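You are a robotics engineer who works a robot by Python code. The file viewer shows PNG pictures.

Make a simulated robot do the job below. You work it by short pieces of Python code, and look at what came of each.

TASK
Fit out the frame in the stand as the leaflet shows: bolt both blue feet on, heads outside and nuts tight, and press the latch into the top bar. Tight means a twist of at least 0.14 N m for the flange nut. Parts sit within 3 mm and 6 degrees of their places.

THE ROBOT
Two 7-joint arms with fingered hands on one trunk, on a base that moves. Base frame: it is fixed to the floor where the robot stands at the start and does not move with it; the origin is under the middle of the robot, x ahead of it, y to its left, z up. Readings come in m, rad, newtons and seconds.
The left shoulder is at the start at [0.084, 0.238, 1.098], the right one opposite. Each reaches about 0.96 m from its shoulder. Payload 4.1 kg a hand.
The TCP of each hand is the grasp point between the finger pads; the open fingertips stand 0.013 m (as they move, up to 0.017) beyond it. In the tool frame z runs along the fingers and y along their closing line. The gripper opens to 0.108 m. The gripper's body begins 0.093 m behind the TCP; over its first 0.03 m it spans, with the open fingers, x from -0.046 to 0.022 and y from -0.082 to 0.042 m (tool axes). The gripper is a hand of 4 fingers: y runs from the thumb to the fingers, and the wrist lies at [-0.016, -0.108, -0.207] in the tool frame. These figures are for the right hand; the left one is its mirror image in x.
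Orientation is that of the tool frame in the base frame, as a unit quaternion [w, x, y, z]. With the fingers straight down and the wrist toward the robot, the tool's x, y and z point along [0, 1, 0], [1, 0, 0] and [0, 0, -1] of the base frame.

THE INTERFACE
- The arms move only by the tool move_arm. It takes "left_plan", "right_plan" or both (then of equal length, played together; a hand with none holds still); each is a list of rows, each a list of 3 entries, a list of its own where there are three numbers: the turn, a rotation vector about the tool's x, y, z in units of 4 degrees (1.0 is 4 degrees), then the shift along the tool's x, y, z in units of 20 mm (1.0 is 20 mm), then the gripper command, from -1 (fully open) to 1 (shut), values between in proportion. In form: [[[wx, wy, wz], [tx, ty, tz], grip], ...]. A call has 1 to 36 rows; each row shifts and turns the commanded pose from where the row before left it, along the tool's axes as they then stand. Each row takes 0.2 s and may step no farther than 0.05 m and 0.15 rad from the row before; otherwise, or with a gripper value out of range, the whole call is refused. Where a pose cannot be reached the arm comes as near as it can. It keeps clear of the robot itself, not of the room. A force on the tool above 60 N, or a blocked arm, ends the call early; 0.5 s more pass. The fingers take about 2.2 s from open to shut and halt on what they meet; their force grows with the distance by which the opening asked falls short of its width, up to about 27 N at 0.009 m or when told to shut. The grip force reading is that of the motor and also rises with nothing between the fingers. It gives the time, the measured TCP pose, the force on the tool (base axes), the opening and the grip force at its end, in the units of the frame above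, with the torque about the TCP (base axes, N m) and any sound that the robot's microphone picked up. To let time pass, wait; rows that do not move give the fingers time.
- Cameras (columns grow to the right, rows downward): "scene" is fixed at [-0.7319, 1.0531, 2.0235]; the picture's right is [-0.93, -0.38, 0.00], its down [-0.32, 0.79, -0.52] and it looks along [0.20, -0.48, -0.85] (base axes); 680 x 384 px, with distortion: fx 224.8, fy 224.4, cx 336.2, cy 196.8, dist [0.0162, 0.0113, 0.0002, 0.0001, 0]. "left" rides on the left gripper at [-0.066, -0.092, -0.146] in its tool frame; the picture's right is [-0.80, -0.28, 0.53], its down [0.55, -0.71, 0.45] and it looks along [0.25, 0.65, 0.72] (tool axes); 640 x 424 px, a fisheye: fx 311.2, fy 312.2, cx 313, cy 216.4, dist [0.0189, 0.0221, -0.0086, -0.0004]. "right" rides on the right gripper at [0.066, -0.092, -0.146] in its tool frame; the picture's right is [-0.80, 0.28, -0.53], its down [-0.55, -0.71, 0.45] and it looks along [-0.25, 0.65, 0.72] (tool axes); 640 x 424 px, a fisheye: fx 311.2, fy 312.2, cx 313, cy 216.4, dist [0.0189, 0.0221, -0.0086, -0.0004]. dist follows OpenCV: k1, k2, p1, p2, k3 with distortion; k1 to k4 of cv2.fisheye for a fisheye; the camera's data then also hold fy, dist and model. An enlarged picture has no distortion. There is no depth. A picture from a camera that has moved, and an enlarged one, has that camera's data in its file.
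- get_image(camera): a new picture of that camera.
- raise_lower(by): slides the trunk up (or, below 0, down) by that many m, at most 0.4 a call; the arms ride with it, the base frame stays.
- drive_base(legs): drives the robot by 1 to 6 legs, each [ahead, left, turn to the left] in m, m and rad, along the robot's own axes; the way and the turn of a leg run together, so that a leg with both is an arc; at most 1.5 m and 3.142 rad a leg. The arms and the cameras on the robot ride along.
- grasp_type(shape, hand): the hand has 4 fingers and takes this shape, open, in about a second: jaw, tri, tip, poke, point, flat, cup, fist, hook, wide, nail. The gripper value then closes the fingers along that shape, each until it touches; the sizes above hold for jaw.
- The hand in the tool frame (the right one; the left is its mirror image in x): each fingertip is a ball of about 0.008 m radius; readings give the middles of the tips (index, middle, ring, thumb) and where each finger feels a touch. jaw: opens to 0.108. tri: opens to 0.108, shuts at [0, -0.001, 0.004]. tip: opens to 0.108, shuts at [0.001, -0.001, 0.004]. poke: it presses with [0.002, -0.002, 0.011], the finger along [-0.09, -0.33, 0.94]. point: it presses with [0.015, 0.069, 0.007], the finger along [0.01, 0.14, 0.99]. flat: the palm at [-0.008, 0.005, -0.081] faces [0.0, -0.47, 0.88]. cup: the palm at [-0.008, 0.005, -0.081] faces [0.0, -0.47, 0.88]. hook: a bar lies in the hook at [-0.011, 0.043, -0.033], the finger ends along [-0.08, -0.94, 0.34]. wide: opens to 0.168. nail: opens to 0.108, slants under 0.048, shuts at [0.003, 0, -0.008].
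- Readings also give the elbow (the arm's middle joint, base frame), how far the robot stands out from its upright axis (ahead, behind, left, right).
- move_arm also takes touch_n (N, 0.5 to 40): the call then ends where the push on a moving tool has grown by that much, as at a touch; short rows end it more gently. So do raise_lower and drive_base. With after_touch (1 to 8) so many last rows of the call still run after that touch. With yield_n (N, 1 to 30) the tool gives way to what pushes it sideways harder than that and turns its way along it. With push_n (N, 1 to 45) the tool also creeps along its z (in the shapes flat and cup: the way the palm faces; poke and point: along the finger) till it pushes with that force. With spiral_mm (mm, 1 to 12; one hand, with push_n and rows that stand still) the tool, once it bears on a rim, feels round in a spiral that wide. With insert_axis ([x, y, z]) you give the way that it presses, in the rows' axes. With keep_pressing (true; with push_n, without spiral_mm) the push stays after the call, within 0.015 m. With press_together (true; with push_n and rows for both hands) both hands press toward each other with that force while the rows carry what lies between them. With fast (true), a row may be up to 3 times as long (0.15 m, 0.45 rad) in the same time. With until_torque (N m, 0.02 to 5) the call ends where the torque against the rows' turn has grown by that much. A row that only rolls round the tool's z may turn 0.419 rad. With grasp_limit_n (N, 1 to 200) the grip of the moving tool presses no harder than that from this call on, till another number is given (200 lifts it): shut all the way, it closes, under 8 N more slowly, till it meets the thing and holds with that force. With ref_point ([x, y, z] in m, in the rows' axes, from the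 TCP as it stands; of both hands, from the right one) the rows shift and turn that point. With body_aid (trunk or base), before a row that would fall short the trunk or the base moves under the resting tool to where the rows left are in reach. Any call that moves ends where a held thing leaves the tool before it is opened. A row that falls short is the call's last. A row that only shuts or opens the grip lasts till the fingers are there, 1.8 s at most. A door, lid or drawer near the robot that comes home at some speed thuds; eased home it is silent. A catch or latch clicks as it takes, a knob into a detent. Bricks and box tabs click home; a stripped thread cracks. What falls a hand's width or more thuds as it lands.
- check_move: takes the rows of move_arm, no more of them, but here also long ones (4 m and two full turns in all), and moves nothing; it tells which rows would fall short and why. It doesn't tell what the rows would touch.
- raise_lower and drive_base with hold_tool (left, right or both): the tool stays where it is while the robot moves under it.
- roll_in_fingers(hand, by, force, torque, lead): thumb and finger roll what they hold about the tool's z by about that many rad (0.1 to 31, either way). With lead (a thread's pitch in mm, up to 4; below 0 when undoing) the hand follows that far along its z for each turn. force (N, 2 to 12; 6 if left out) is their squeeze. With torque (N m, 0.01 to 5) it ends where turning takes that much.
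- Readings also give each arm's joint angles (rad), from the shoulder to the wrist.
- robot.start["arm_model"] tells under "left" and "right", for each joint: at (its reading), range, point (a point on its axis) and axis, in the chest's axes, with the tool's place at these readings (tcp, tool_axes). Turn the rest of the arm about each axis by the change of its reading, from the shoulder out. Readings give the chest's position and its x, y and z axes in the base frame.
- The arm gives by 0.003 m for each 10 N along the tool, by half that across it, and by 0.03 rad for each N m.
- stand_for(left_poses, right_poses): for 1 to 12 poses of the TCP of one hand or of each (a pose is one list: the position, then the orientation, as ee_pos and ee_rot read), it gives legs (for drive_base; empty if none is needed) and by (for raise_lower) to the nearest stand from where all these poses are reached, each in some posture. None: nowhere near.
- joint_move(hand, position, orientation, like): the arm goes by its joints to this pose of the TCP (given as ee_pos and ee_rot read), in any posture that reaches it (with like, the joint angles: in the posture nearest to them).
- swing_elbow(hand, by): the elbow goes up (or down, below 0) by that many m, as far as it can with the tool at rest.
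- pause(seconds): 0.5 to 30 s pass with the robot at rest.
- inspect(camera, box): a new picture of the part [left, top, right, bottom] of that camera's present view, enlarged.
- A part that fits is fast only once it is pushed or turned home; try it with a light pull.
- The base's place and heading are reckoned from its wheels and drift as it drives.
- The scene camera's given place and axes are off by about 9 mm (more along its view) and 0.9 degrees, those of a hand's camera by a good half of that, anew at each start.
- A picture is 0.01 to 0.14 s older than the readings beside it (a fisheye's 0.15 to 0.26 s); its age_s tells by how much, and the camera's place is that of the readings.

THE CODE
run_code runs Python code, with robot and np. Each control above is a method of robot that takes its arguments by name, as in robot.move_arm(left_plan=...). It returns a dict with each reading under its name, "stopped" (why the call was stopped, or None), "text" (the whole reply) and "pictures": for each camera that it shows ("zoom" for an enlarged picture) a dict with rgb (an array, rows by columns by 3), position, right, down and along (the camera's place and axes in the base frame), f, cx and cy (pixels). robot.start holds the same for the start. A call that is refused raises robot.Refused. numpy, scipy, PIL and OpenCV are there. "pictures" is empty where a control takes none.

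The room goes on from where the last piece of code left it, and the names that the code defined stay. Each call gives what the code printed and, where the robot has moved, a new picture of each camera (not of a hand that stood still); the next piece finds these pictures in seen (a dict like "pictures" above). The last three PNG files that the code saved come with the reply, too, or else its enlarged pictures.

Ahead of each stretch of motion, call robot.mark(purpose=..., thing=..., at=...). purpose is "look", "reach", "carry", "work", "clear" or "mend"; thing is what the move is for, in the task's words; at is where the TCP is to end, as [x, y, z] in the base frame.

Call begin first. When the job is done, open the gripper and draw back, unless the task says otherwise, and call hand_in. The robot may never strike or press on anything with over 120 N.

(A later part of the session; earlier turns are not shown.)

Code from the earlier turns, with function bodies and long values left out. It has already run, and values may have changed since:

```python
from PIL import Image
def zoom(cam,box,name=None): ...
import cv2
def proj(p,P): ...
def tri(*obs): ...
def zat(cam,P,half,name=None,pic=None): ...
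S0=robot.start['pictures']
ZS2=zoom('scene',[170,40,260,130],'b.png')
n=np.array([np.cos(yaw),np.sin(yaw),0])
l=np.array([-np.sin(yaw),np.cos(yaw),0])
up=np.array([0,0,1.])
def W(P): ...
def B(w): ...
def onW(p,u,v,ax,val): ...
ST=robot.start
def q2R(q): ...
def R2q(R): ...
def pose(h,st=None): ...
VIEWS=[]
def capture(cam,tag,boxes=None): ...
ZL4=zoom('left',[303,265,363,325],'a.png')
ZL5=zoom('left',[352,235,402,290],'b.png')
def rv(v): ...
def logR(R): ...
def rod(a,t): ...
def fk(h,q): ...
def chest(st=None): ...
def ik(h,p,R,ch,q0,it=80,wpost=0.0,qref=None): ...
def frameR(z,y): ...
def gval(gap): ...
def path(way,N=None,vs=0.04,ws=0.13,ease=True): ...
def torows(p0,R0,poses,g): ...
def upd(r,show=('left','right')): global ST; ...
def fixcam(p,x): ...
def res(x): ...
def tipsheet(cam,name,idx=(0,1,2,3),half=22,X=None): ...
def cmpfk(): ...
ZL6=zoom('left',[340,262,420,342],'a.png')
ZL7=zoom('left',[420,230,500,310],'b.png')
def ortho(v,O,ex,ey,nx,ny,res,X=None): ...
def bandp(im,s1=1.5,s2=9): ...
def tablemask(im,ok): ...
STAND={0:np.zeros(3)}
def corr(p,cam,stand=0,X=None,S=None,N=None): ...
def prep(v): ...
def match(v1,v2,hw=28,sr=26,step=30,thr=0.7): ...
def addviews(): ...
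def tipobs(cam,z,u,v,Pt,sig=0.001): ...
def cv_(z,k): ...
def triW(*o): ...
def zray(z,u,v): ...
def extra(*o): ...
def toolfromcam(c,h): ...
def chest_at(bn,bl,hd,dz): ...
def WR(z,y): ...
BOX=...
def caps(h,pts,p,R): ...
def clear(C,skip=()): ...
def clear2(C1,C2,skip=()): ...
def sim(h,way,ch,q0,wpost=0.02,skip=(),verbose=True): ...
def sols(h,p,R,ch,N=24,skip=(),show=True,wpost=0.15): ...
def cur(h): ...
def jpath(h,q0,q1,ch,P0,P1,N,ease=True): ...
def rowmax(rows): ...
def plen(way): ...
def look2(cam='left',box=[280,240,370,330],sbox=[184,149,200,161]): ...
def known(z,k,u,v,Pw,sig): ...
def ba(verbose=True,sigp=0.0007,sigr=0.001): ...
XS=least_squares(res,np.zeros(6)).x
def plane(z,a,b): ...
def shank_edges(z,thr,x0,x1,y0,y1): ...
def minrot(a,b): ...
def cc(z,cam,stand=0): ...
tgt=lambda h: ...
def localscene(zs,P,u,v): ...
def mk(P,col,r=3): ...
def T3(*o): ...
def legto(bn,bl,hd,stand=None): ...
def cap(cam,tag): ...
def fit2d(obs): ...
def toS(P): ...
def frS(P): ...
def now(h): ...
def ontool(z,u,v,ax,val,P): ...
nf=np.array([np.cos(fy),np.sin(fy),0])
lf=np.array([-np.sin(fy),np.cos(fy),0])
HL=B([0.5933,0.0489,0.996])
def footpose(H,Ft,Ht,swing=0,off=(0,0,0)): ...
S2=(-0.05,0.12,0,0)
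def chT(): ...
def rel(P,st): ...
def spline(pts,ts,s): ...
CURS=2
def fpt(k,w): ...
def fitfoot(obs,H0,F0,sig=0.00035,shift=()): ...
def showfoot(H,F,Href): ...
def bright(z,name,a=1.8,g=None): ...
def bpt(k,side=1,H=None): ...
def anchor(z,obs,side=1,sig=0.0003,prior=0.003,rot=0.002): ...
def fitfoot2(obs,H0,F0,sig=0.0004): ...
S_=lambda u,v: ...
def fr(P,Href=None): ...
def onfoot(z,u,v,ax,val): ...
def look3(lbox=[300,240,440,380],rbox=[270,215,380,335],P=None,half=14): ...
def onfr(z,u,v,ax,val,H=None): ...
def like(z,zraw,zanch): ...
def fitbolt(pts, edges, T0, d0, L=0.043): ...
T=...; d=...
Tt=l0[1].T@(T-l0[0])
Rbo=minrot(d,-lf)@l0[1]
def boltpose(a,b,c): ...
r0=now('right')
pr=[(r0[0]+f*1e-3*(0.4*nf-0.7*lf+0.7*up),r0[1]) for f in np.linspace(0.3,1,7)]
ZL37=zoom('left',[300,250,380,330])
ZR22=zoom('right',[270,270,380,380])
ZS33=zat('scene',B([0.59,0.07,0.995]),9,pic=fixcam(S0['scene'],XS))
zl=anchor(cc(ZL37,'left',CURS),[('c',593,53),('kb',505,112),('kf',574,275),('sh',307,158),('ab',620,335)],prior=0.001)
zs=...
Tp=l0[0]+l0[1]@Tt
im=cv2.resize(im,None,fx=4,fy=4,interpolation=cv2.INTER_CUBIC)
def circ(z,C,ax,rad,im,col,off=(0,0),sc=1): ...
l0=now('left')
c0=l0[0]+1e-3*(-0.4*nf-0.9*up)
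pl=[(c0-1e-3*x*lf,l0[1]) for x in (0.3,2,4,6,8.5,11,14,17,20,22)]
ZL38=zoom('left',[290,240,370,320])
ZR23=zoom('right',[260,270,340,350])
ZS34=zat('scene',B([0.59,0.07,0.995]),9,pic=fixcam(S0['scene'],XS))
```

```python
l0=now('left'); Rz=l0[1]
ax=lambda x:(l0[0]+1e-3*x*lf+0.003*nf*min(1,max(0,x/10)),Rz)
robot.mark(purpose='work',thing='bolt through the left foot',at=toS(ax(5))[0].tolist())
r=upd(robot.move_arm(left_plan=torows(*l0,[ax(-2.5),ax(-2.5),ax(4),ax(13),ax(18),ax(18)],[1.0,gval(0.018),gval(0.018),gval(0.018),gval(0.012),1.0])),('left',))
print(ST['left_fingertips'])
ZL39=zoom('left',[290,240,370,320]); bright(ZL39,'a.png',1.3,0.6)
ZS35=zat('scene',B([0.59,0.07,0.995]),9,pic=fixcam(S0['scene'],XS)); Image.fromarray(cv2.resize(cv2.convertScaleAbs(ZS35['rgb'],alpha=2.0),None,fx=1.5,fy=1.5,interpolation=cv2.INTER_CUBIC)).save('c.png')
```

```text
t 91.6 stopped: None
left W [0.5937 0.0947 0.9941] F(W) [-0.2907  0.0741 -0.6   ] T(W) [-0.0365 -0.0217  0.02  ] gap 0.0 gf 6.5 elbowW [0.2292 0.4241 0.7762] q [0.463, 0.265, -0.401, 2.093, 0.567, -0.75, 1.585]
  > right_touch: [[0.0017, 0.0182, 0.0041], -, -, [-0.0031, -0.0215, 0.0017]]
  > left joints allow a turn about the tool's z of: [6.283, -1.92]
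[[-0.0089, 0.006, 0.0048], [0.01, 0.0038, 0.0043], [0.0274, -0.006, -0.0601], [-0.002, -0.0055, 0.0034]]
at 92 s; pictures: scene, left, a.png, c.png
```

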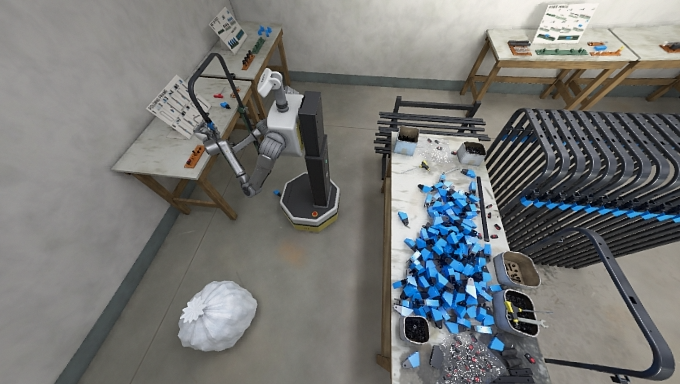

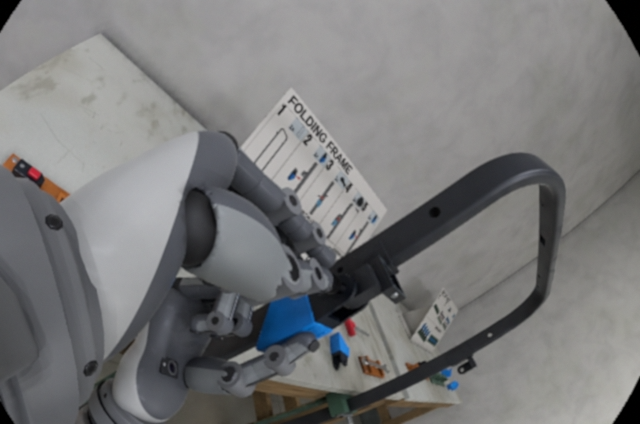

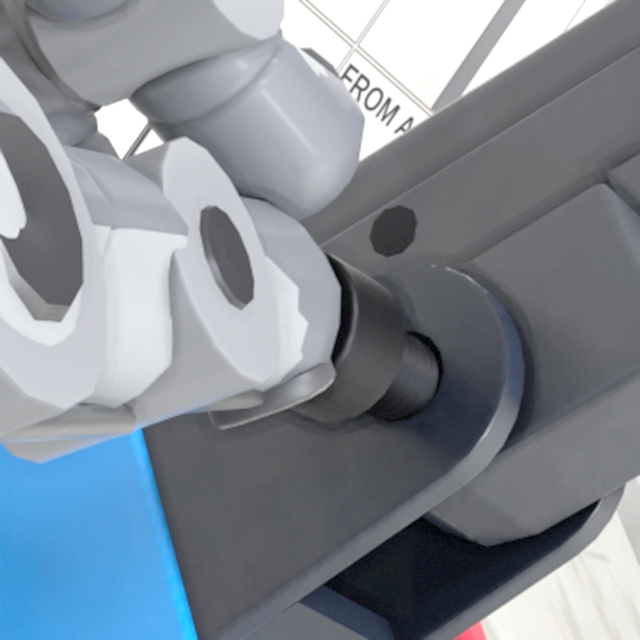

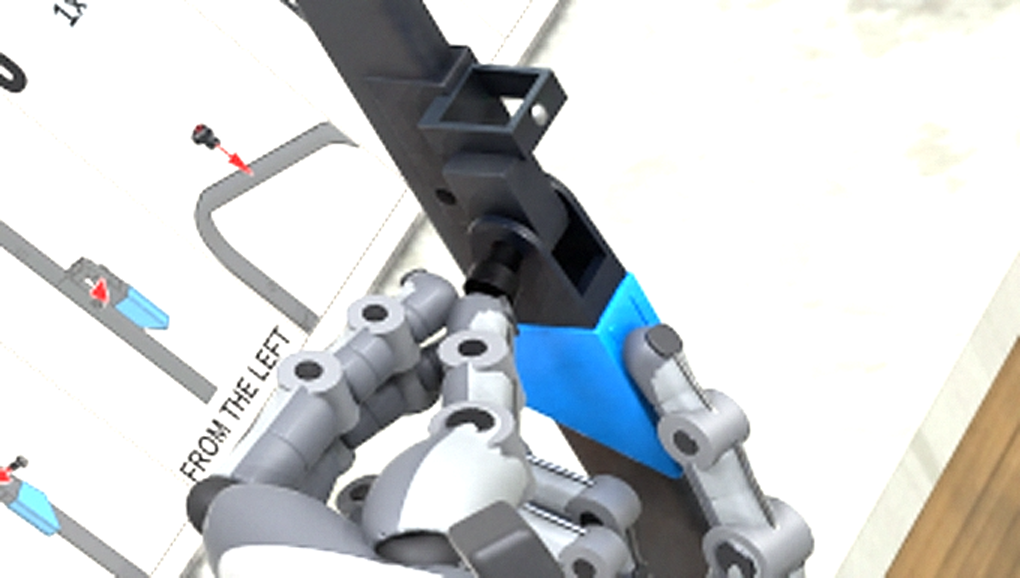

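```python
l0=now('left'); c0=l0[0]+1e-3*(2.5*nf+0.5*up)
pl=[(c0-1e-3*x*lf,l0[1]) for x in (1.5,4,6.5,9,11,13,14.5,16,17.5,19)]
r=upd(robot.move_arm(left_plan=torows(*l0,pl,1.0),touch_n=6)); print('moved',(now('left')[0]-l0[0])@np.stack([nf,lf,up],1)*1000); print(r['text'][-300:])
ZL40=zoom('left',[290,240,370,320]); bright(ZL40,'a.png',1.3,0.6)
ZR24=zoom('right',[260,270,340,350]); bright(ZR24,'b.png',1.3,0.6)
ZS36=zat('scene',B([0.59,0.07,0.995]),9,pic=fixcam(S0['scene'],XS)); Image.fromarray(cv2.resize(cv2.convertScaleAbs(ZS36['rgb'],alpha=2.0),None,fx=1.5,fy=1.5,interpolation=cv2.INTER_CUBIC)).save('c.png')
```

```text
t 94.1 stopped: stopped in row 10 (left hand): the force on the tool changed by as much as was asked; the commanded pose now lies on the row's line, as far along as the tool got
left W [0.5957 0.0812 0.995 ] F(W) [0.5206 2.4472 0.2   ] T(W) [-0.0293 -0.0338 -0.01  ] gap 0.0 gf 6.3 elbowW [0.2296 0.4145 0.7724] q [0.476, 0.232, -0.412, 2.073, 0.538, -0.757, 1.587]
right W [0.6007 0.0536 0.9525] F(W) [ 0.0456 -0.6308 -0.5   ] T(W) [-0.0072  0.0122 -0.02  ] gap 0.0338 gf 9.8 elbowW [ 0.2935 -0.1187  0.8148] q [0.707, 0.14, -0.878, 0.988, -1.887, -1.52, -0.572]
  > right_touch: [[0.0006, 0.0177, 0.0038], -, -, [-0.0022, -0.0219, 0.0015]]
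  > left joints allow a turn about the tool's z of: [6.283, -1.92]
  > stopped in row 10 (left hand): the force on the tool changed by as much as was asked; the commanded pose now lies on the row's line, as far along as the tool got
moved [  2.6242 -13.5203   1.2172]
.321]
chest position: [-0.0723, 0.1014, 1.0924]
chest axes: [[0.9689, 0.2475, -0.0041], [-0.2476, 0.9689, -0.0007], [0.0038, 0.0017, 1.0]]
stopped in row 10 (left hand): the force on the tool changed by as much as was asked; the commanded pose now lies on the row's line, as far along as the tool got
at 95 s; pictures: scene, left, a.png, b.png, c.png
```

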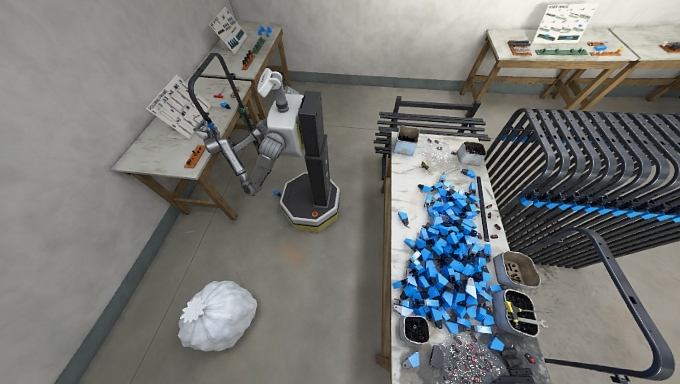

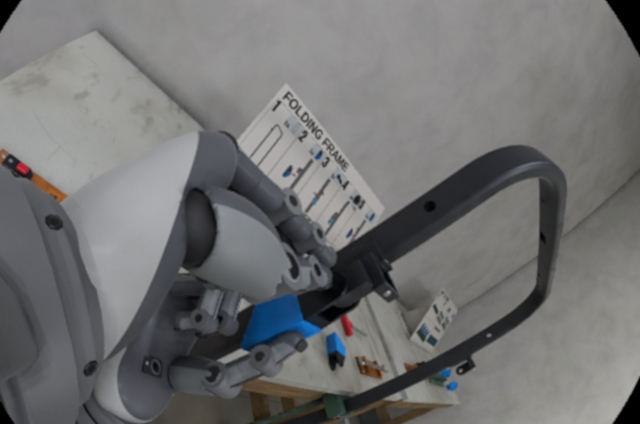

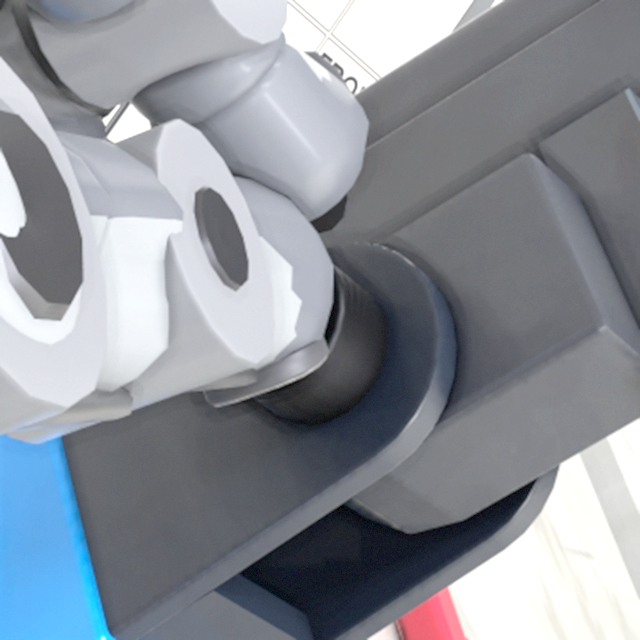

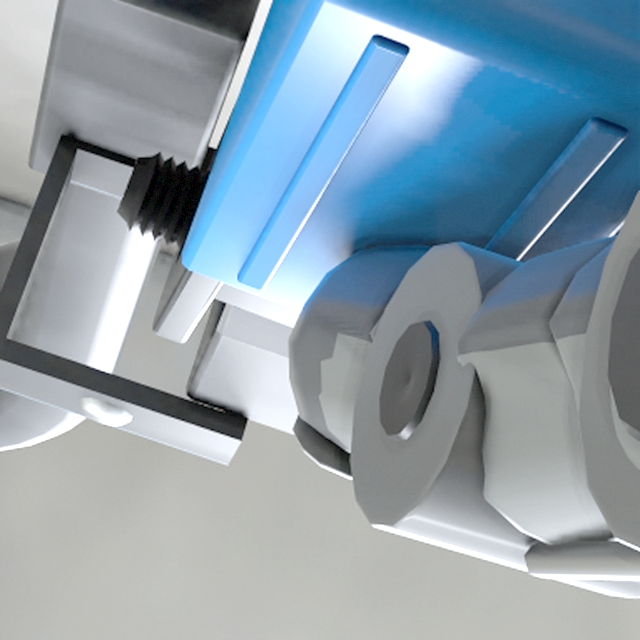

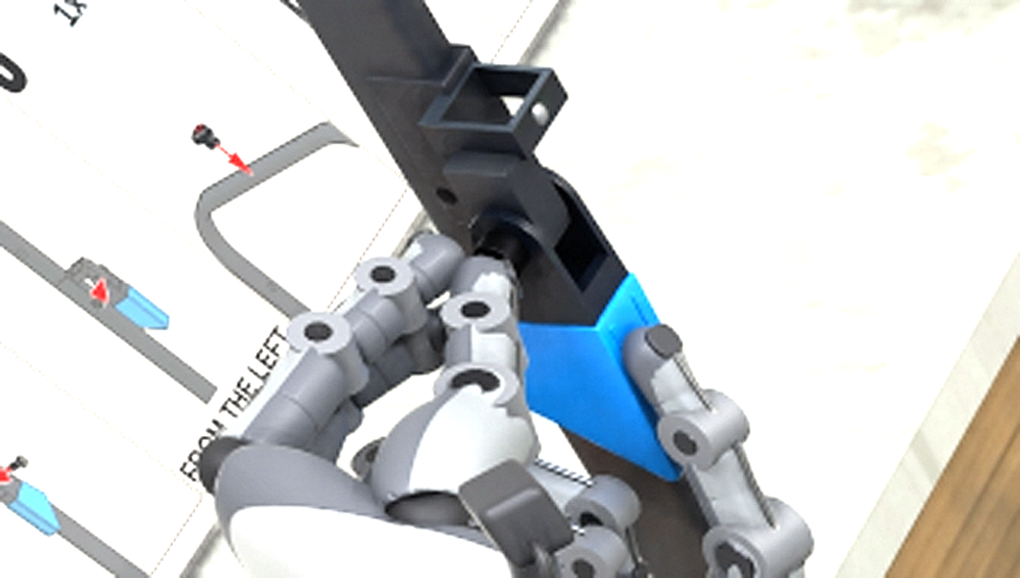

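```python
def vortho(k,zh,c,half,res):
    v=VIEWS[k]; vv=dict(tiles=[cv_(t,k) for t in v['tiles']]+[cv_(t,k) for t in v.get('more',[])]); m=int(2*half/res)
    return ortho(vv,B([c[0]+half,c[1]+half,zh]),-l,-n,m,m,res)[0]
VIEWS[2]['more']=[ZL7,ZL6]; VIEWS[0]['more']=[ZL5,ZL4]
print('nut corner',triW((ZL5,0,385,240),(ZL7,2,413,207)),triW((ZL5,0,323,285),(ZL7,2,309,246)),triW((ZL5,0,190,424),(ZL7,2,91,378)))
ims=[vortho(k,0.7785,(0.738,0.142),0.04,0.00015) for k in (2,3,5)]
Image.fromarray(cv2.convertScaleAbs((255*(np.hstack(ims)/255.)**0.6).astype(np.uint8),alpha=1.3)).save('a.png')
ZRn=zoom('right',[490,0,560,40]); bright(ZRn,'b.png',1.3,0.6)
ZRn2=zoom('right',[540,0,620,70]); bright(ZRn2,'c.png',1.3,0.6)
```

```text
nut corner (array([0.7402, 0.1188, 0.776 ]), array([0.15, 0.15])) (array([0.7426, 0.1313, 0.7751]), array([0.03, 0.03])) (array([0.7412, 0.1632, 0.775 ]), array([0.02, 0.02]))
at 98 s; pictures: a.png, b.png, c.png
```

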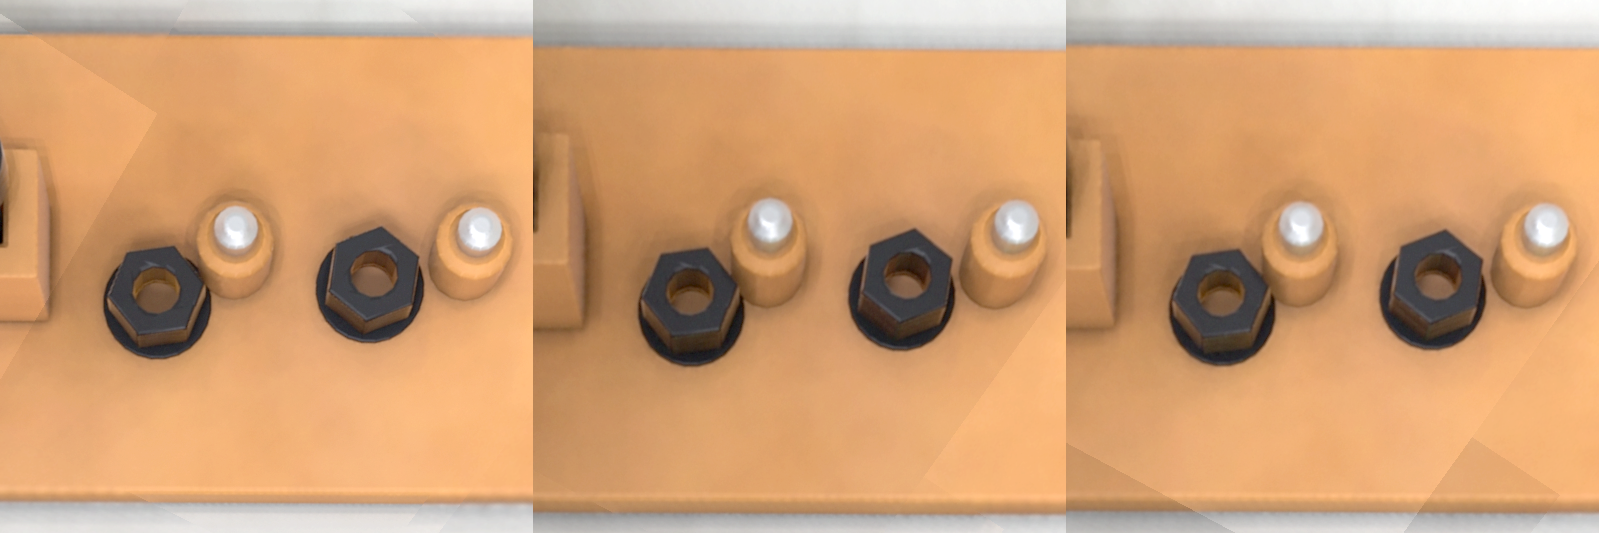

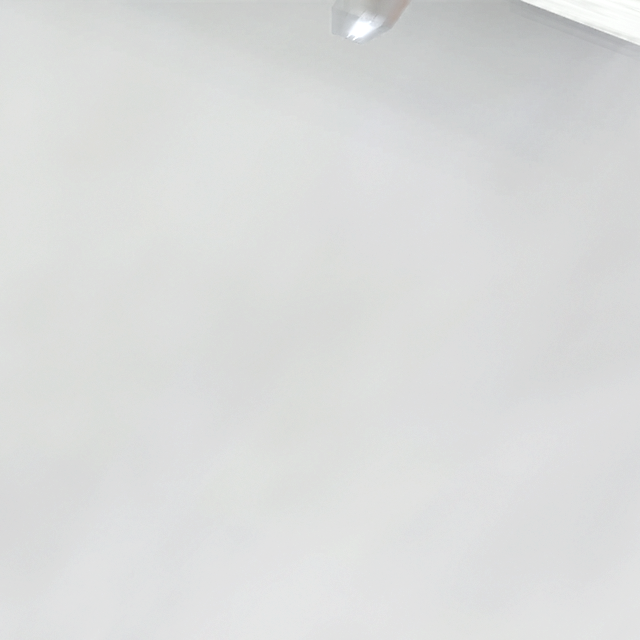

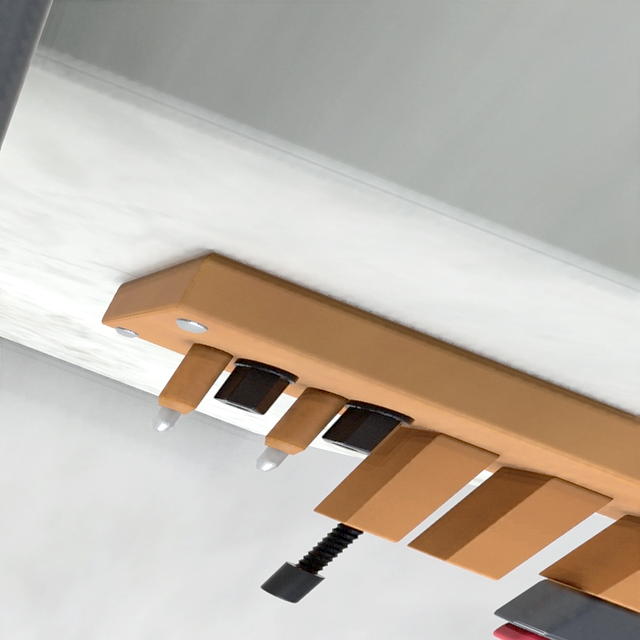

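```python
zr=cc(ZRn2,'right',CURS)
print('side view: board top',onW(zr,213,252,0,0.7035),onW(zr,178,306,0,0.7035),'nutR',onW(zr,265,368,0,0.737),onW(zr,240,405,0,0.737),'nutL',onW(zr,380,411,0,0.7345),onW(zr,352,446,0,0.7345),'peg',onW(zr,177,405,0,0.7425),onW(zr,162,430,0,0.7425),'bolt',onW(zr,286,595,0,0.743))
def armpts(h,st=None):
    st=st or ST; cp,cR=frS(chest(st)); p,R,pts,axs=fk(h,st[h+'_joint angles']); return pts@cR.T+cp,axs@cR.T
zz=zat('scene',B([0.45,0.2,0.9]),38,pic=fixcam(S0['scene'],XS)); zs=fixcam(zz,XS); im=cv2.resize(zz['rgb'],None,fx=2,fy=2,interpolation=cv2.INTER_CUBIC)
for h in ('left','right'):
    pts,axs=armpts(h); c=(proj(zs,pts)*2).astype(int)
    for i in range(1,6): cv2.line(im,tuple(c[i]),tuple(c[i+1]),(0,255,0),1)
    for i in (3,5):
        for s_,col in ((0.05,(255,0,0)),(0.1,(255,0,0)),(-0.05,(0,0,255)),(-0.1,(0,0,255))):
            e=(proj(zs,pts[i]+s_*axs[i])[0]*2).astype(int); cv2.line(im,tuple(c[i]),tuple(e),col,1); cv2.circle(im,tuple(e),3,col,1)
Image.fromarray(im).save('a.png')
```

```text
side view: board top [0.7035 0.0822 0.7617] [0.7035 0.0819 0.7686] nutR [0.737  0.1216 0.7692] [0.737  0.1225 0.7759] nutL [0.7345 0.155  0.7693] [0.7345 0.1563 0.7758] peg [0.7425 0.1087 0.7794] [0.7425 0.1094 0.7845] bolt [0.743  0.1842 0.808 ]
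at 100 s; pictures: a.png
```

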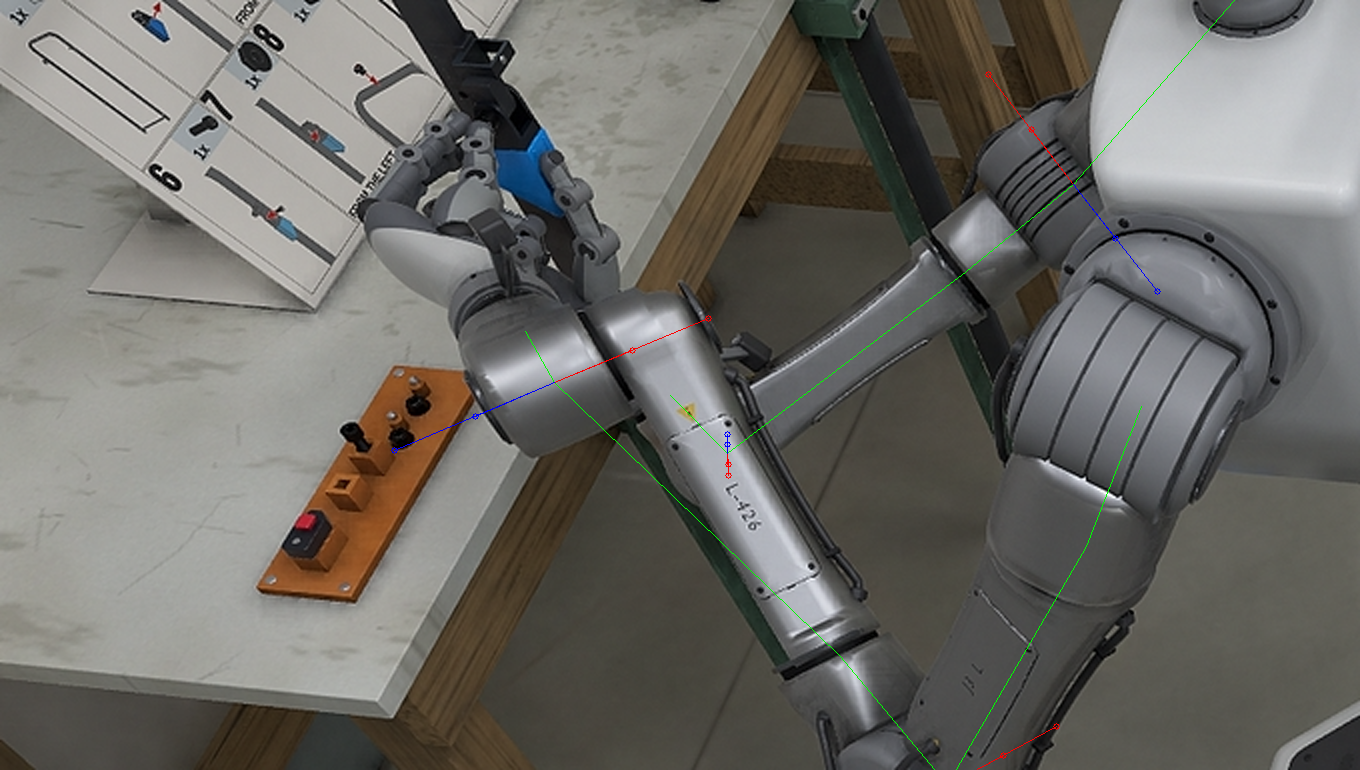

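```python
ims=[]
for k in (6,9):
    v=VIEWS[k]; t=v['tiles'][11]; z=cv_(t,k); S=STAND[v['stand']]; st=v['st']
    cp,cR=chest(st); Rz=rod(up,S[2]); cp=Rz@cp+np.array([S[0],S[1],0]); cR=Rz@cR
    p,R,pts,axs=fk('right',st['right_joint angles']); pts=pts@cR.T+cp; axs=axs@cR.T
    c0=proj(z,pts[5])[0]; print(c0)
    im=cv2.convertScaleAbs(t['rgb'],alpha=1.5).copy(); c=proj(z,pts).astype(int)
    for i in range(3,6): cv2.line(im,tuple(c[i]),tuple(c[i+1]),(0,255,0),1)
    for s_,col in ((0.1,(255,0,0)),(-0.1,(0,0,255))):
        e=proj(z,pts[5]+s_*axs[5])[0].astype(int); cv2.line(im,tuple(c[5]),tuple(e),col,1)
    ims.append(im)
Image.fromarray(np.hstack(ims)).save('a.png')
z=zoom('scene',[222,110,282,160]); 
t=S0['scene']; zs=fixcam(ZS2,XS); im=cv2.resize(ZS2['rgb'],None,fx=2,fy=2); st=robot.start; cp,cR=chest(st)
for h in ('left','right'):
    p,R,pts,axs=fk(h,st[h+'_joint angles']); pts=pts@cR.T+cp; axs=axs@cR.T; c=(proj(zs,pts)*2).astype(int)
    for i in range(3,6): cv2.line(im,tuple(c[i]),tuple(c[i+1]),(0,255,0),1)
    for s_,col in ((0.1,(255,0,0)),(-0.1,(0,0,255))):
        e=(proj(zs,pts[5]+s_*axs[5])[0]*2).astype(int); cv2.line(im,tuple(c[5]),tuple(e),col,2)
Image.fromarray(im).save('b.png')
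```

```text
[374.2215 161.9363]
[379.1058 166.9941]
at 102 s; pictures: a.png, b.png
```

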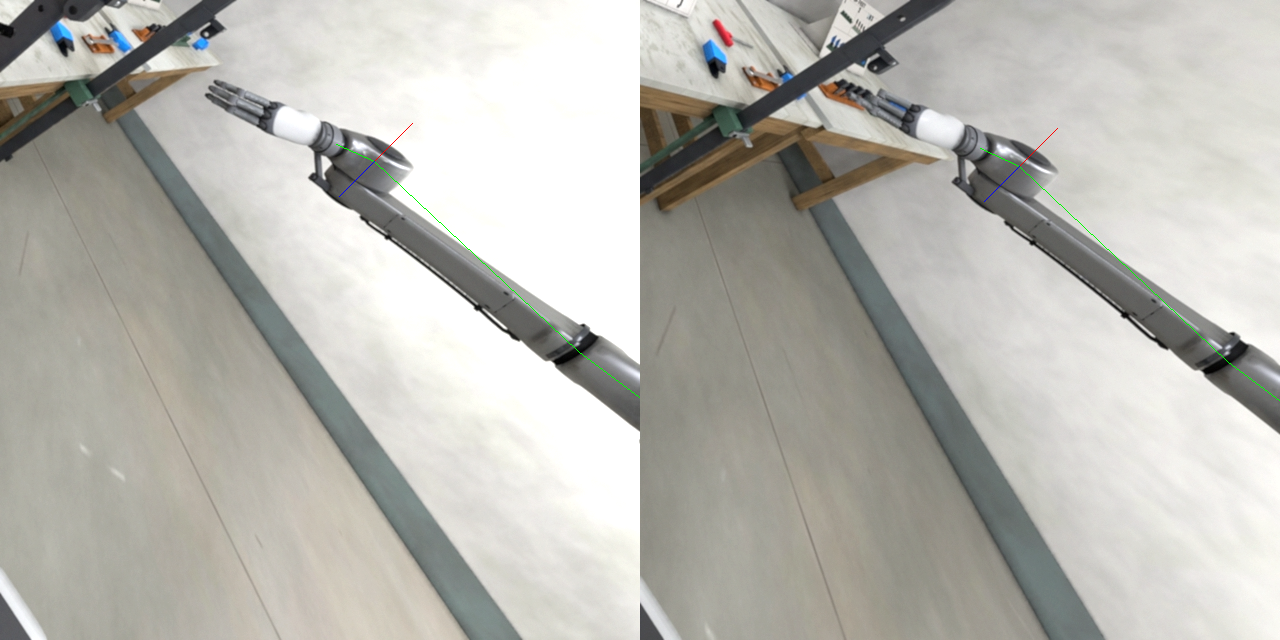

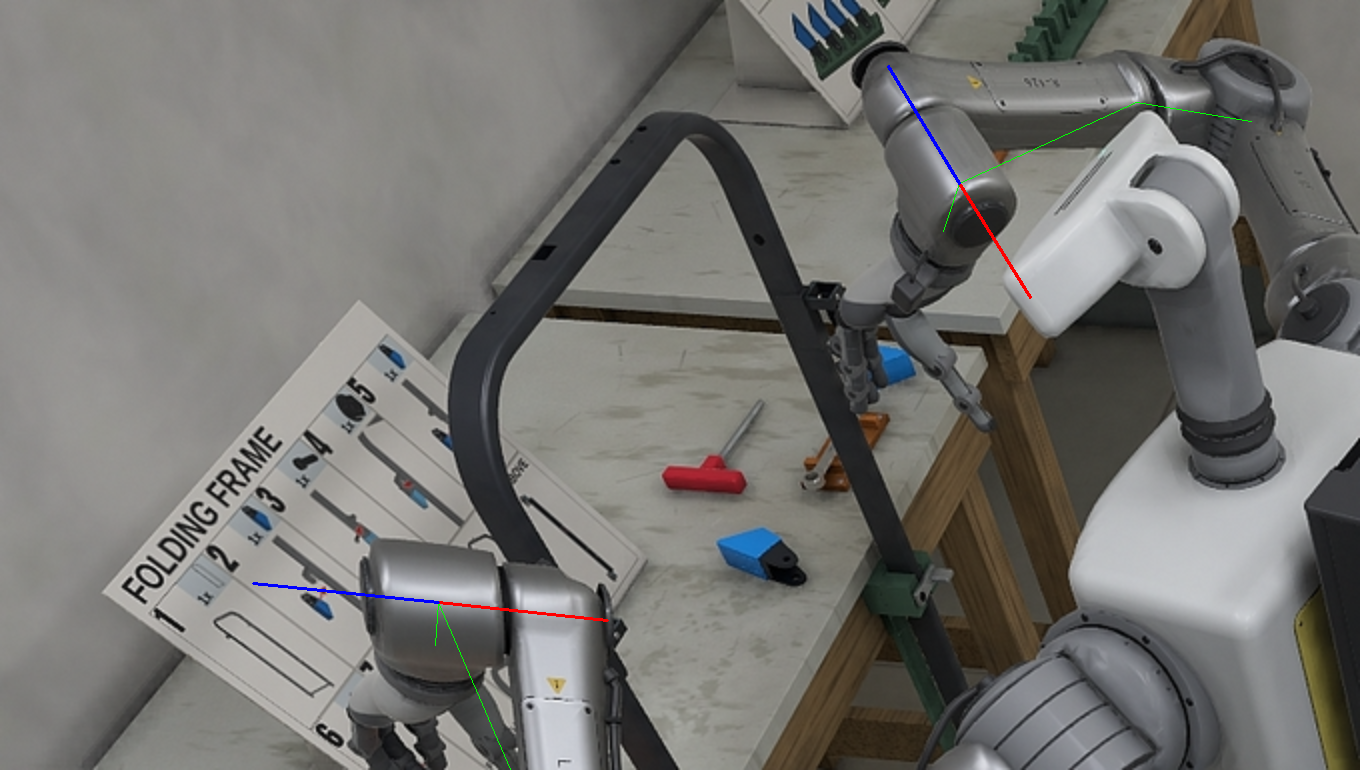

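```python
def caps(h,pts,p,R,axs=None):
    sx=1 if h=='right' else -1; T=lambda x,y,z:p+R@np.array([sx*x,y,z])
    a=np.cross(pts[5]-pts[4],T(-0.016,-0.108+0.607*0.1,-0.207+0.795*0.1)-T(-0.016,-0.108,-0.207))
    a=AX[h]
    return {'upper':(pts[1],pts[3],0.06),'elbow':(pts[3],pts[4],0.06),'fore':(pts[4],pts[5]+0.065*a,0.042),'wrist':(pts[5]-0.012*a,pts[5]+0.068*a,0.05),
      'w2':(pts[5],T(-0.016,-0.06,-0.145),0.043),'palm':(T(-0.013,-0.03,-0.12),T(-0.013,0.012,-0.085),0.038),'fist':(T(-0.02,0.02,-0.07),T(-0.02,0.02,-0.055),0.026),
      'thumb':(T(0,-0.04,-0.08),T(0,-0.022,-0.025),0.014),'index':(T(0.008,0.035,-0.05),T(0.002,0.02,-0.02),0.011),'cam':(T(0.068,-0.097,-0.155),T(0.068,-0.10,-0.16),0.024)}
AX={}
_ik=ik
def ik(h,p,R,ch,q0,**k):
    q,e,pts=_ik(h,p,R,ch,q0,**k); AX[h]=(ch[1]@fk(h,q)[3][5])*(1 if h=='left' else -1); return q,e,pts
BOX.update(legL=([0.607,0.0165,0],[0.647,0.0345,1.17]),legR=([0.604,-0.441,0],[0.644,-0.423,1.17]),loopL=([0.581,0.019,1.018],[0.61,0.049,1.028]),loopR=([0.578,-0.456,1.018],[0.607,-0.426,1.029]),
  footL=([0.578,0.036,0.91],[0.622,0.063,1.02]),headL=([0.586,0.028,0.989],[0.60,0.07,1.003]))
NUTS={'R':B([0.737,0.126,0.769]),'L':B([0.7344,0.1586,0.769])}
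def nutpose(which,beta,tilt,h=0.0):
    y=B([np.cos(np.radians(beta)),np.sin(np.radians(beta)),0]); x=np.cross(y,-up)
    R=frameR(-np.cos(np.radians(tilt))*up-np.sin(np.radians(tilt))*x,y); return NUTS[which]+h*up,R
qRnat=[0.5,0.6,-0.3,1.9,0.3,-1.5,0.6]
for which,beta in (('R',19),('R',8),('L',8)):
  for tilt in (10,20,28):
    out=[]
    for st in ((-0.02,0.3,0,0),(-0.02,0.42,0,0)):
        P=nutpose(which,beta,tilt); q,e,pts=ik('right',*P,chest_at(*st),[0.7,0.3,-0.3,1.5,0.3,-1.5,0.3]); out.append((round(e,3),q.round(1).tolist(),W(pts[3]).round(2).tolist(),clear(caps('right',pts,*P),('index','thumb','fist'))))
    print('right',which,beta,tilt,*out,sep='\n    ')
for which,beta in (('R',8),('L',8)):
  for tilt in (10,20,28):
    out=[]
    for st in ((0.02,-0.3,0,0),(0.0,-0.1,0,0)):
        P=nutpose(which,beta,tilt); q,e,pts=ik('left',*P,chest_at(*st),[0.5,0.7,-0.2,1.9,0.5,-1.6,0.7]); out.append((round(e,3),q.round(1).tolist(),W(pts[3]).round(2).tolist(),clear(caps('left',pts,*P),('index','thumb','fist'))))
    print('left',which,beta,tilt,*out,sep='\n    ')
```

```text
right
    R
    19
    10
    (np.float64(0.0), [0.7, 0.3, -0.4, 1.5, 0.3, -1.4, 0.2], [0.34, -0.0, 0.84], (np.float64(-0.012), 'wrist', 'footL'))
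    (np.float64(0.0), [0.7, 0.5, -0.3, 1.5, 0.4, -1.4, 0.0], [0.32, 0.05, 0.84], (np.float64(-0.013), 'wrist', 'footL'))
right
    R
    19
    20
    (np.float64(0.0), [0.7, 0.3, -0.5, 1.5, 0.1, -1.4, 0.2], [0.34, -0.0, 0.84], (np.float64(0.019), 'wrist', 'headL'))
    (np.float64(0.0), [0.6, 0.5, -0.4, 1.6, 0.3, -1.4, 0.1], [0.32, 0.05, 0.84], (np.float64(0.018), 'wrist', 'headL'))
right
    R
    19
    28
    (np.float64(0.0), [0.7, 0.3, -0.6, 1.5, 0.0, -1.4, 0.2], [0.34, 0.0, 0.84], (np.float64(0.044), 'wrist', 'headL'))
    (np.float64(0.0), [0.6, 0.5, -0.5, 1.6, 0.1, -1.4, 0.1], [0.31, 0.05, 0.84], (np.float64(0.043), 'wrist', 'headL'))
right
    R
    8
    10
    (np.float64(0.0), [0.7, 0.3, -0.4, 1.5, 0.1, -1.5, 0.4], [0.34, 0.01, 0.84], (np.float64(0.008), 'wrist', 'footL'))
    (np.float64(0.0), [0.7, 0.4, -0.3, 1.5, 0.3, -1.4, 0.2], [0.32, 0.07, 0.84], (np.float64(0.007), 'wrist', 'footL'))
right
    R
    8
    20
    (np.float64(0.0), [0.7, 0.2, -0.5, 1.5, 0.0, -1.5, 0.4], [0.35, 0.02, 0.84], (np.float64(0.042), 'wrist', 'headL'))
    (np.float64(0.0), [0.7, 0.4, -0.4, 1.5, 0.1, -1.4, 0.2], [0.32, 0.07, 0.84], (np.float64(0.041), 'wrist', 'headL'))
right
    R
    8
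    28
    (np.float64(0.0), [0.8, 0.2, -0.6, 1.4, -0.1, -1.5, 0.4], [0.35, 0.02, 0.84], (np.float64(0.05), 'palm', 'table'))
    (np.float64(0.0), [0.7, 0.4, -0.5, 1.5, 0.0, -1.5, 0.2], [0.33, 0.07, 0.84], (np.float64(0.05), 'palm', 'table'))
right
    L
    8
    10
    (np.float64(0.0), [0.7, 0.2, -0.4, 1.5, 0.1, -1.5, 0.4], [0.34, 0.03, 0.84], (np.float64(0.039), 'wrist', 'headL'))
    (np.float64(0.0), [0.7, 0.4, -0.3, 1.5, 0.2, -1.5, 0.3], [0.33, 0.08, 0.84], (np.float64(0.038), 'wrist', 'headL'))
right
    L
    8
    20
    (np.float64(0.0), [0.8, 0.2, -0.5, 1.4, -0.0, -1.5, 0.4], [0.35, 0.04, 0.84], (np.float64(0.053), 'palm', 'table'))
    (np.float64(0.0), [0.7, 0.4, -0.4, 1.5, 0.1, -1.5, 0.3], [0.33, 0.09, 0.84], (np.float64(0.053), 'palm', 'table'))
right
    L
    8
    28
    (np.float64(0.0), [0.8, 0.2, -0.6, 1.4, -0.1, -1.6, 0.4], [0.35, 0.04, 0.85], (np.float64(0.05), 'palm', 'table'))
    (np.float64(0.0), [0.7, 0.4, -0.5, 1.5, 0.0, -1.5, 0.3], [0.33, 0.09, 0.84], (np.float64(0.05), 'palm', 'table'))
left
    R
    8
    10
    (np.float64(0.0), [0.5, 0.7, -0.2, 1.6, 0.7, -1.3, 0.5], [0.3, 0.17, 0.86], (np.float64(-0.016), 'wrist', 'footL'))
    (np.float64(0.0), [0.6, 0.5, -0.4, 1.6, 0.4, -1.4, 0.8], [0.33, 0.27, 0.84], (np.float64(-0.008), 'wrist', 'footL'))
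left
    R
    8
    20
    (np.float64(0.0), [0.5, 0.7, -0.1, 1.5, 0.8, -1.3, 0.4], [0.29, 0.17, 0.85], (np.float64(0.015), 'wrist', 'headL'))
    (np.float64(0.0), [0.6, 0.4, -0.3, 1.7, 0.5, -1.3, 0.8], [0.31, 0.27, 0.82], (np.float64(0.02), 'cam', 'footL'))
left
    R
    8
    28
    (np.float64(0.0), [0.5, 0.7, 0.0, 1.5, 0.9, -1.2, 0.4], [0.29, 0.17, 0.85], (np.float64(0.038), 'palm', 'table'))
    (np.float64(0.0), [0.5, 0.4, -0.2, 1.7, 0.6, -1.3, 0.7], [0.3, 0.27, 0.81], (np.float64(0.038), 'palm', 'table'))
left
    L
    8
    10
    (np.float64(0.0), [0.5, 0.7, -0.1, 1.5, 0.7, -1.3, 0.4], [0.29, 0.18, 0.87], (np.float64(0.014), 'wrist', 'headL'))
    (np.float64(0.0), [0.6, 0.5, -0.4, 1.7, 0.4, -1.4, 0.7], [0.32, 0.29, 0.84], (np.float64(0.023), 'cam', 'footL'))
left
    L
    8
    20
    (np.float64(0.0), [0.5, 0.7, -0.0, 1.5, 0.9, -1.2, 0.4], [0.29, 0.18, 0.86], (np.float64(0.044), 'palm', 'table'))
    (np.float64(0.0), [0.5, 0.5, -0.2, 1.7, 0.5, -1.3, 0.7], [0.31, 0.29, 0.83], (np.float64(0.044), 'palm', 'table'))
left
    L
    8
    28
    (np.float64(0.0), [0.5, 0.7, 0.0, 1.4, 1.0, -1.2, 0.3], [0.29, 0.18, 0.86], (np.float64(0.038), 'palm', 'table'))
    (np.float64(0.0), [0.5, 0.5, -0.2, 1.7, 0.6, -1.3, 0.7], [0.3, 0.29, 0.82], (np.float64(0.038), 'palm', 'table'))
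at 102 s; pictures: none, as the robot has not moved
```

```python
for st in (S2,(-0.02,0.2,0,0),(-0.02,0.28,0,0)):
    P=nutpose('R',10,18); q,e,pts=ik('right',*P,chest_at(*st),[0.7,0.3,-0.3,1.5,0.3,-1.5,0.3]); print(st,round(e,3),q.round(2),W(pts[3]).round(2),clear(caps('right',pts,*P),('index','thumb','fist')))
l0=now('left'); r0=now('right')
RoL=frameR(-lf,nf)
pl=[l0,(l0[0]+0.004*lf,l0[1]),(l0[0]+0.015*lf,l0[1])]+path([(l0[0]+0.015*lf,l0[1]),(B([0.56,0.20,1.0]),RoL)],N=9)
zr_=r0[1][:,2]
pr=[r0,r0,r0]+path([r0,(r0[0]-0.062*zr_,r0[1]),(r0[0]-0.075*zr_-0.07*nf,r0[1])],N=9)
gR=[gval(0.040),gval(0.048),gval(0.056)]+[gval(0.058)]*9
_=sim('right',[r0]+pr,chT(),ST['right_joint angles'],wpost=0,skip=('index','thumb','fist'))
rowsL=torows(*l0,pl,np.r_[1,1,np.linspace(1,gval(0.03),10)]); rowsR=torows(*r0,pr,gR); c=robot.check_move(left_plan=rowsL,right_plan=rowsR); print(c['text'][:100])
if 'every row is in reach' in c['text']:
    robot.mark(purpose='clear',thing='left foot and its bolt',at=toS(pr[-1])[0].tolist())
    r=upd(robot.move_arm(left_plan=rowsL,right_plan=rowsR))
    ZL41=zat('left',HL-0.025*up,52); bright(ZL41,'a.png',1.2,0.7)
    ZR25=zat('right',HL-0.025*up,50); bright(ZR25,'b.png',1.2,0.7)
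```

```text
(-0.05, 0.12, 0, 0) 0.0 [ 0.99 -0.03 -0.62  1.02 -0.   -1.39  0.55] [ 0.35 -0.03  0.9 ] (np.float64(0.033), 'wrist', 'headL')
(-0.02, 0.2, 0, 0) 0.0 [ 0.82  0.11 -0.58  1.34 -0.   -1.51  0.46] [ 0.36 -0.02  0.85] (np.float64(0.032), 'wrist', 'headL')
(-0.02, 0.28, 0, 0) 0.0 [ 0.75  0.23 -0.51  1.45  0.05 -1.5   0.36] [0.35 0.01 0.84] (np.float64(0.031), 'wrist', 'headL')
right err 0.000 margin 0.35 q [ 0.6   0.06 -0.95  0.92 -1.96 -1.65 -0.55] elbow [ 0.25 -0.1   0.78] (np.float64(0.01), 'wrist', 'clampL', [0.6, 0.06, 0.93])
every row is in reach
left fingertips at the last pose, as now bent (base frame): [[0.499, 0.33, 1.0
t 108.1 stopped: None
left W [0.5583 0.2027 1.0018] F(W) [0.1957 0.3629 0.8   ] T(W) [ 0.0072 -0.0122 -0.03  ] gap 0.0282 gf 0.0 elbowW [0.1926 0.5596 0.8124] q [0.379, 0.623, -0.284, 2.206, 1.052, -0.632, 1.456]
right W [0.5356 0.0791 0.8814] F(W) [-0.6802 -0.2394  0.8   ] T(W) [-0.0268 -0.0241  0.03  ] gap 0.0604 gf 0.0 elbowW [ 0.2521 -0.1016  0.7843] q [0.588, 0.073, -0.955, 0.942, -1.963, -1.655, -0.555]
  > left joints allow a turn about the tool's z of: [0.349, -2.793]
  > right joints allow a turn about the tool's z of: [1.571, -0.698]
at 108 s; pictures: scene, right, left, a.png, b.png
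```

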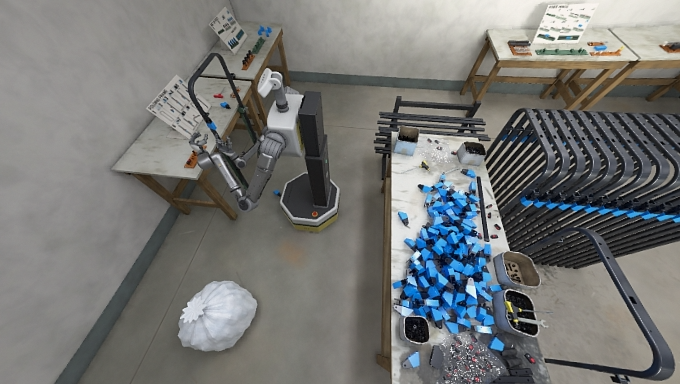

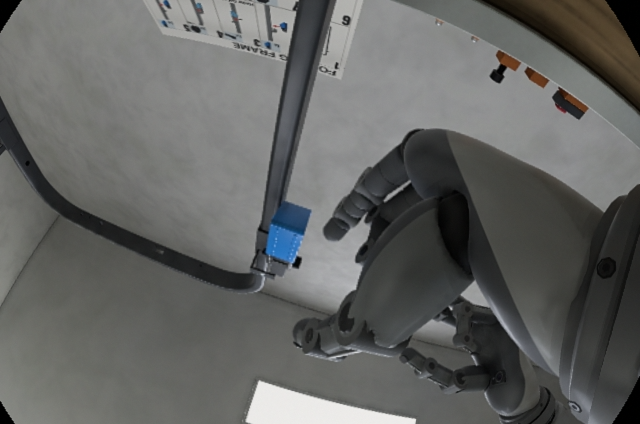

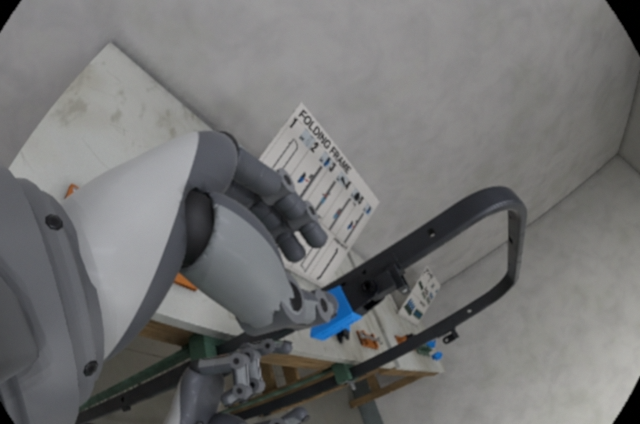

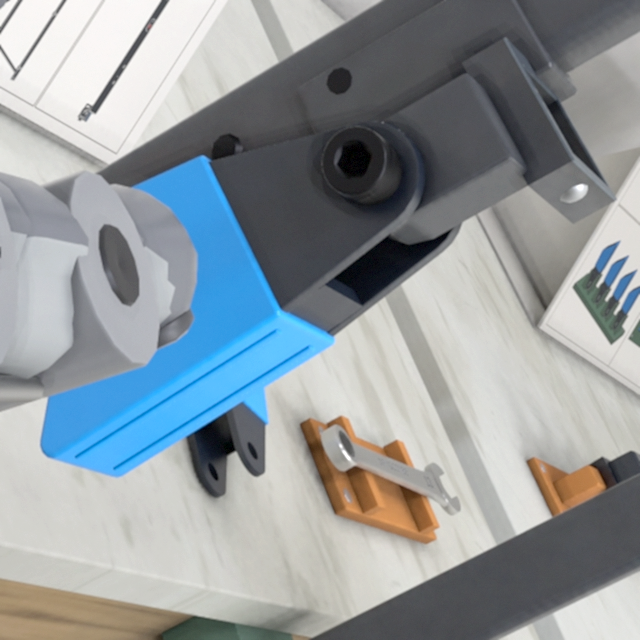

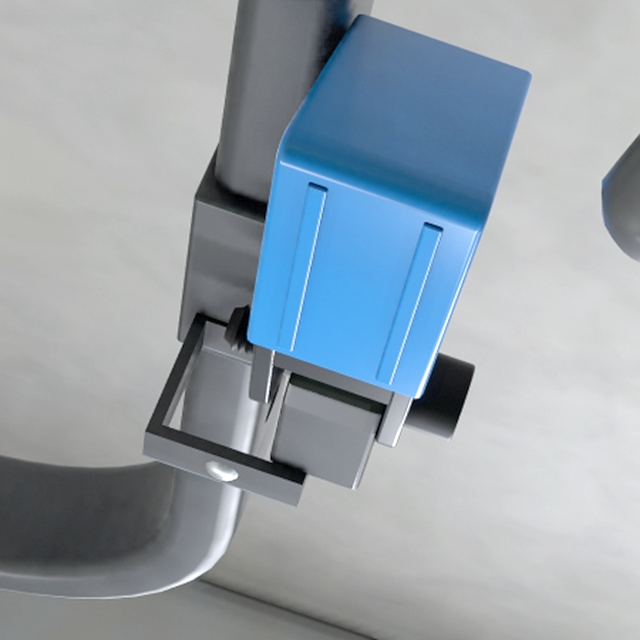

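```python
zl=anchor(cc(ZL41,'left',CURS),[('a',573,162),('c',505,37),('b',614,197),('kb',467,73),('kf',509,158),('sh',340,81)],prior=0.001)
zr=anchor(cc(ZR25,'right',CURS),[('db',198,314),('bb',146,429),('b',143,453),('ab',304,480),('a',297,505),('sbfi',196,197),('stfi',178,339)],prior=0.001)
obs=[(zl,203,155,fpt('es',.013)),(zl,278,312,fpt('el',.013)),(zl,40,452,fpt('tip',.013)),(zl,334,340,fpt('el',-.013)),
 (zr,361,12,fpt('sc',-.013)),(zr,533,72,fpt('sc',.013)),(zr,248,343,fpt('el',-.013)),(zr,424,400,fpt('el',.013))]
H,F=fitfoot2(obs,HL,np.stack([up,nf,lf],1)); showfoot(H,F,HL)
print('head top',onfr(zl,352,158,0,0),onfr(zr,463,402,0,0),'tip',onfr(zr,227,329,0,0),'block',onfr(zr,272,450,0,-9),onfr(zr,355,488,0,-9),'ears',onfr(zr,250,396,2,0),onfr(zr,267,402,2,0),onfr(zr,377,440,2,0),onfr(zr,396,446,2,0))
```

```text
anchor [-1.7 -1.3 -0.  -0.8  0.4  0.2] res [0.77 0.31 0.57 0.26 0.4  0.24]
anchor [ 1.2  1.   0.1  0.8 -0.4 -0.4] res [0.72 0.19 0.11 0.65 0.34 0.19 0.07]
res mm [1.28 0.35 0.41 0.23 0.47 0.14 0.95 0.42]
hole offset n,l,z mm: -0.5 -0.4 -1.7  turn about n,l,z deg: -0.2 1.8 -0.5
head top [ 0.     20.8161 -0.9786] [ 0.     19.4777 -2.2087] tip [  0.     -20.7662   0.2914] block [-9.     -7.8935 19.3154] [-9.     7.417 23.116] ears [-10.0761 -13.2346   0.    ] [-10.112 -10.353   0.   ] [-10.2089   8.2726   0.    ] [-10.1327  11.4659   0.    ]
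at 108 s; pictures: none, as the robot has not moved
```

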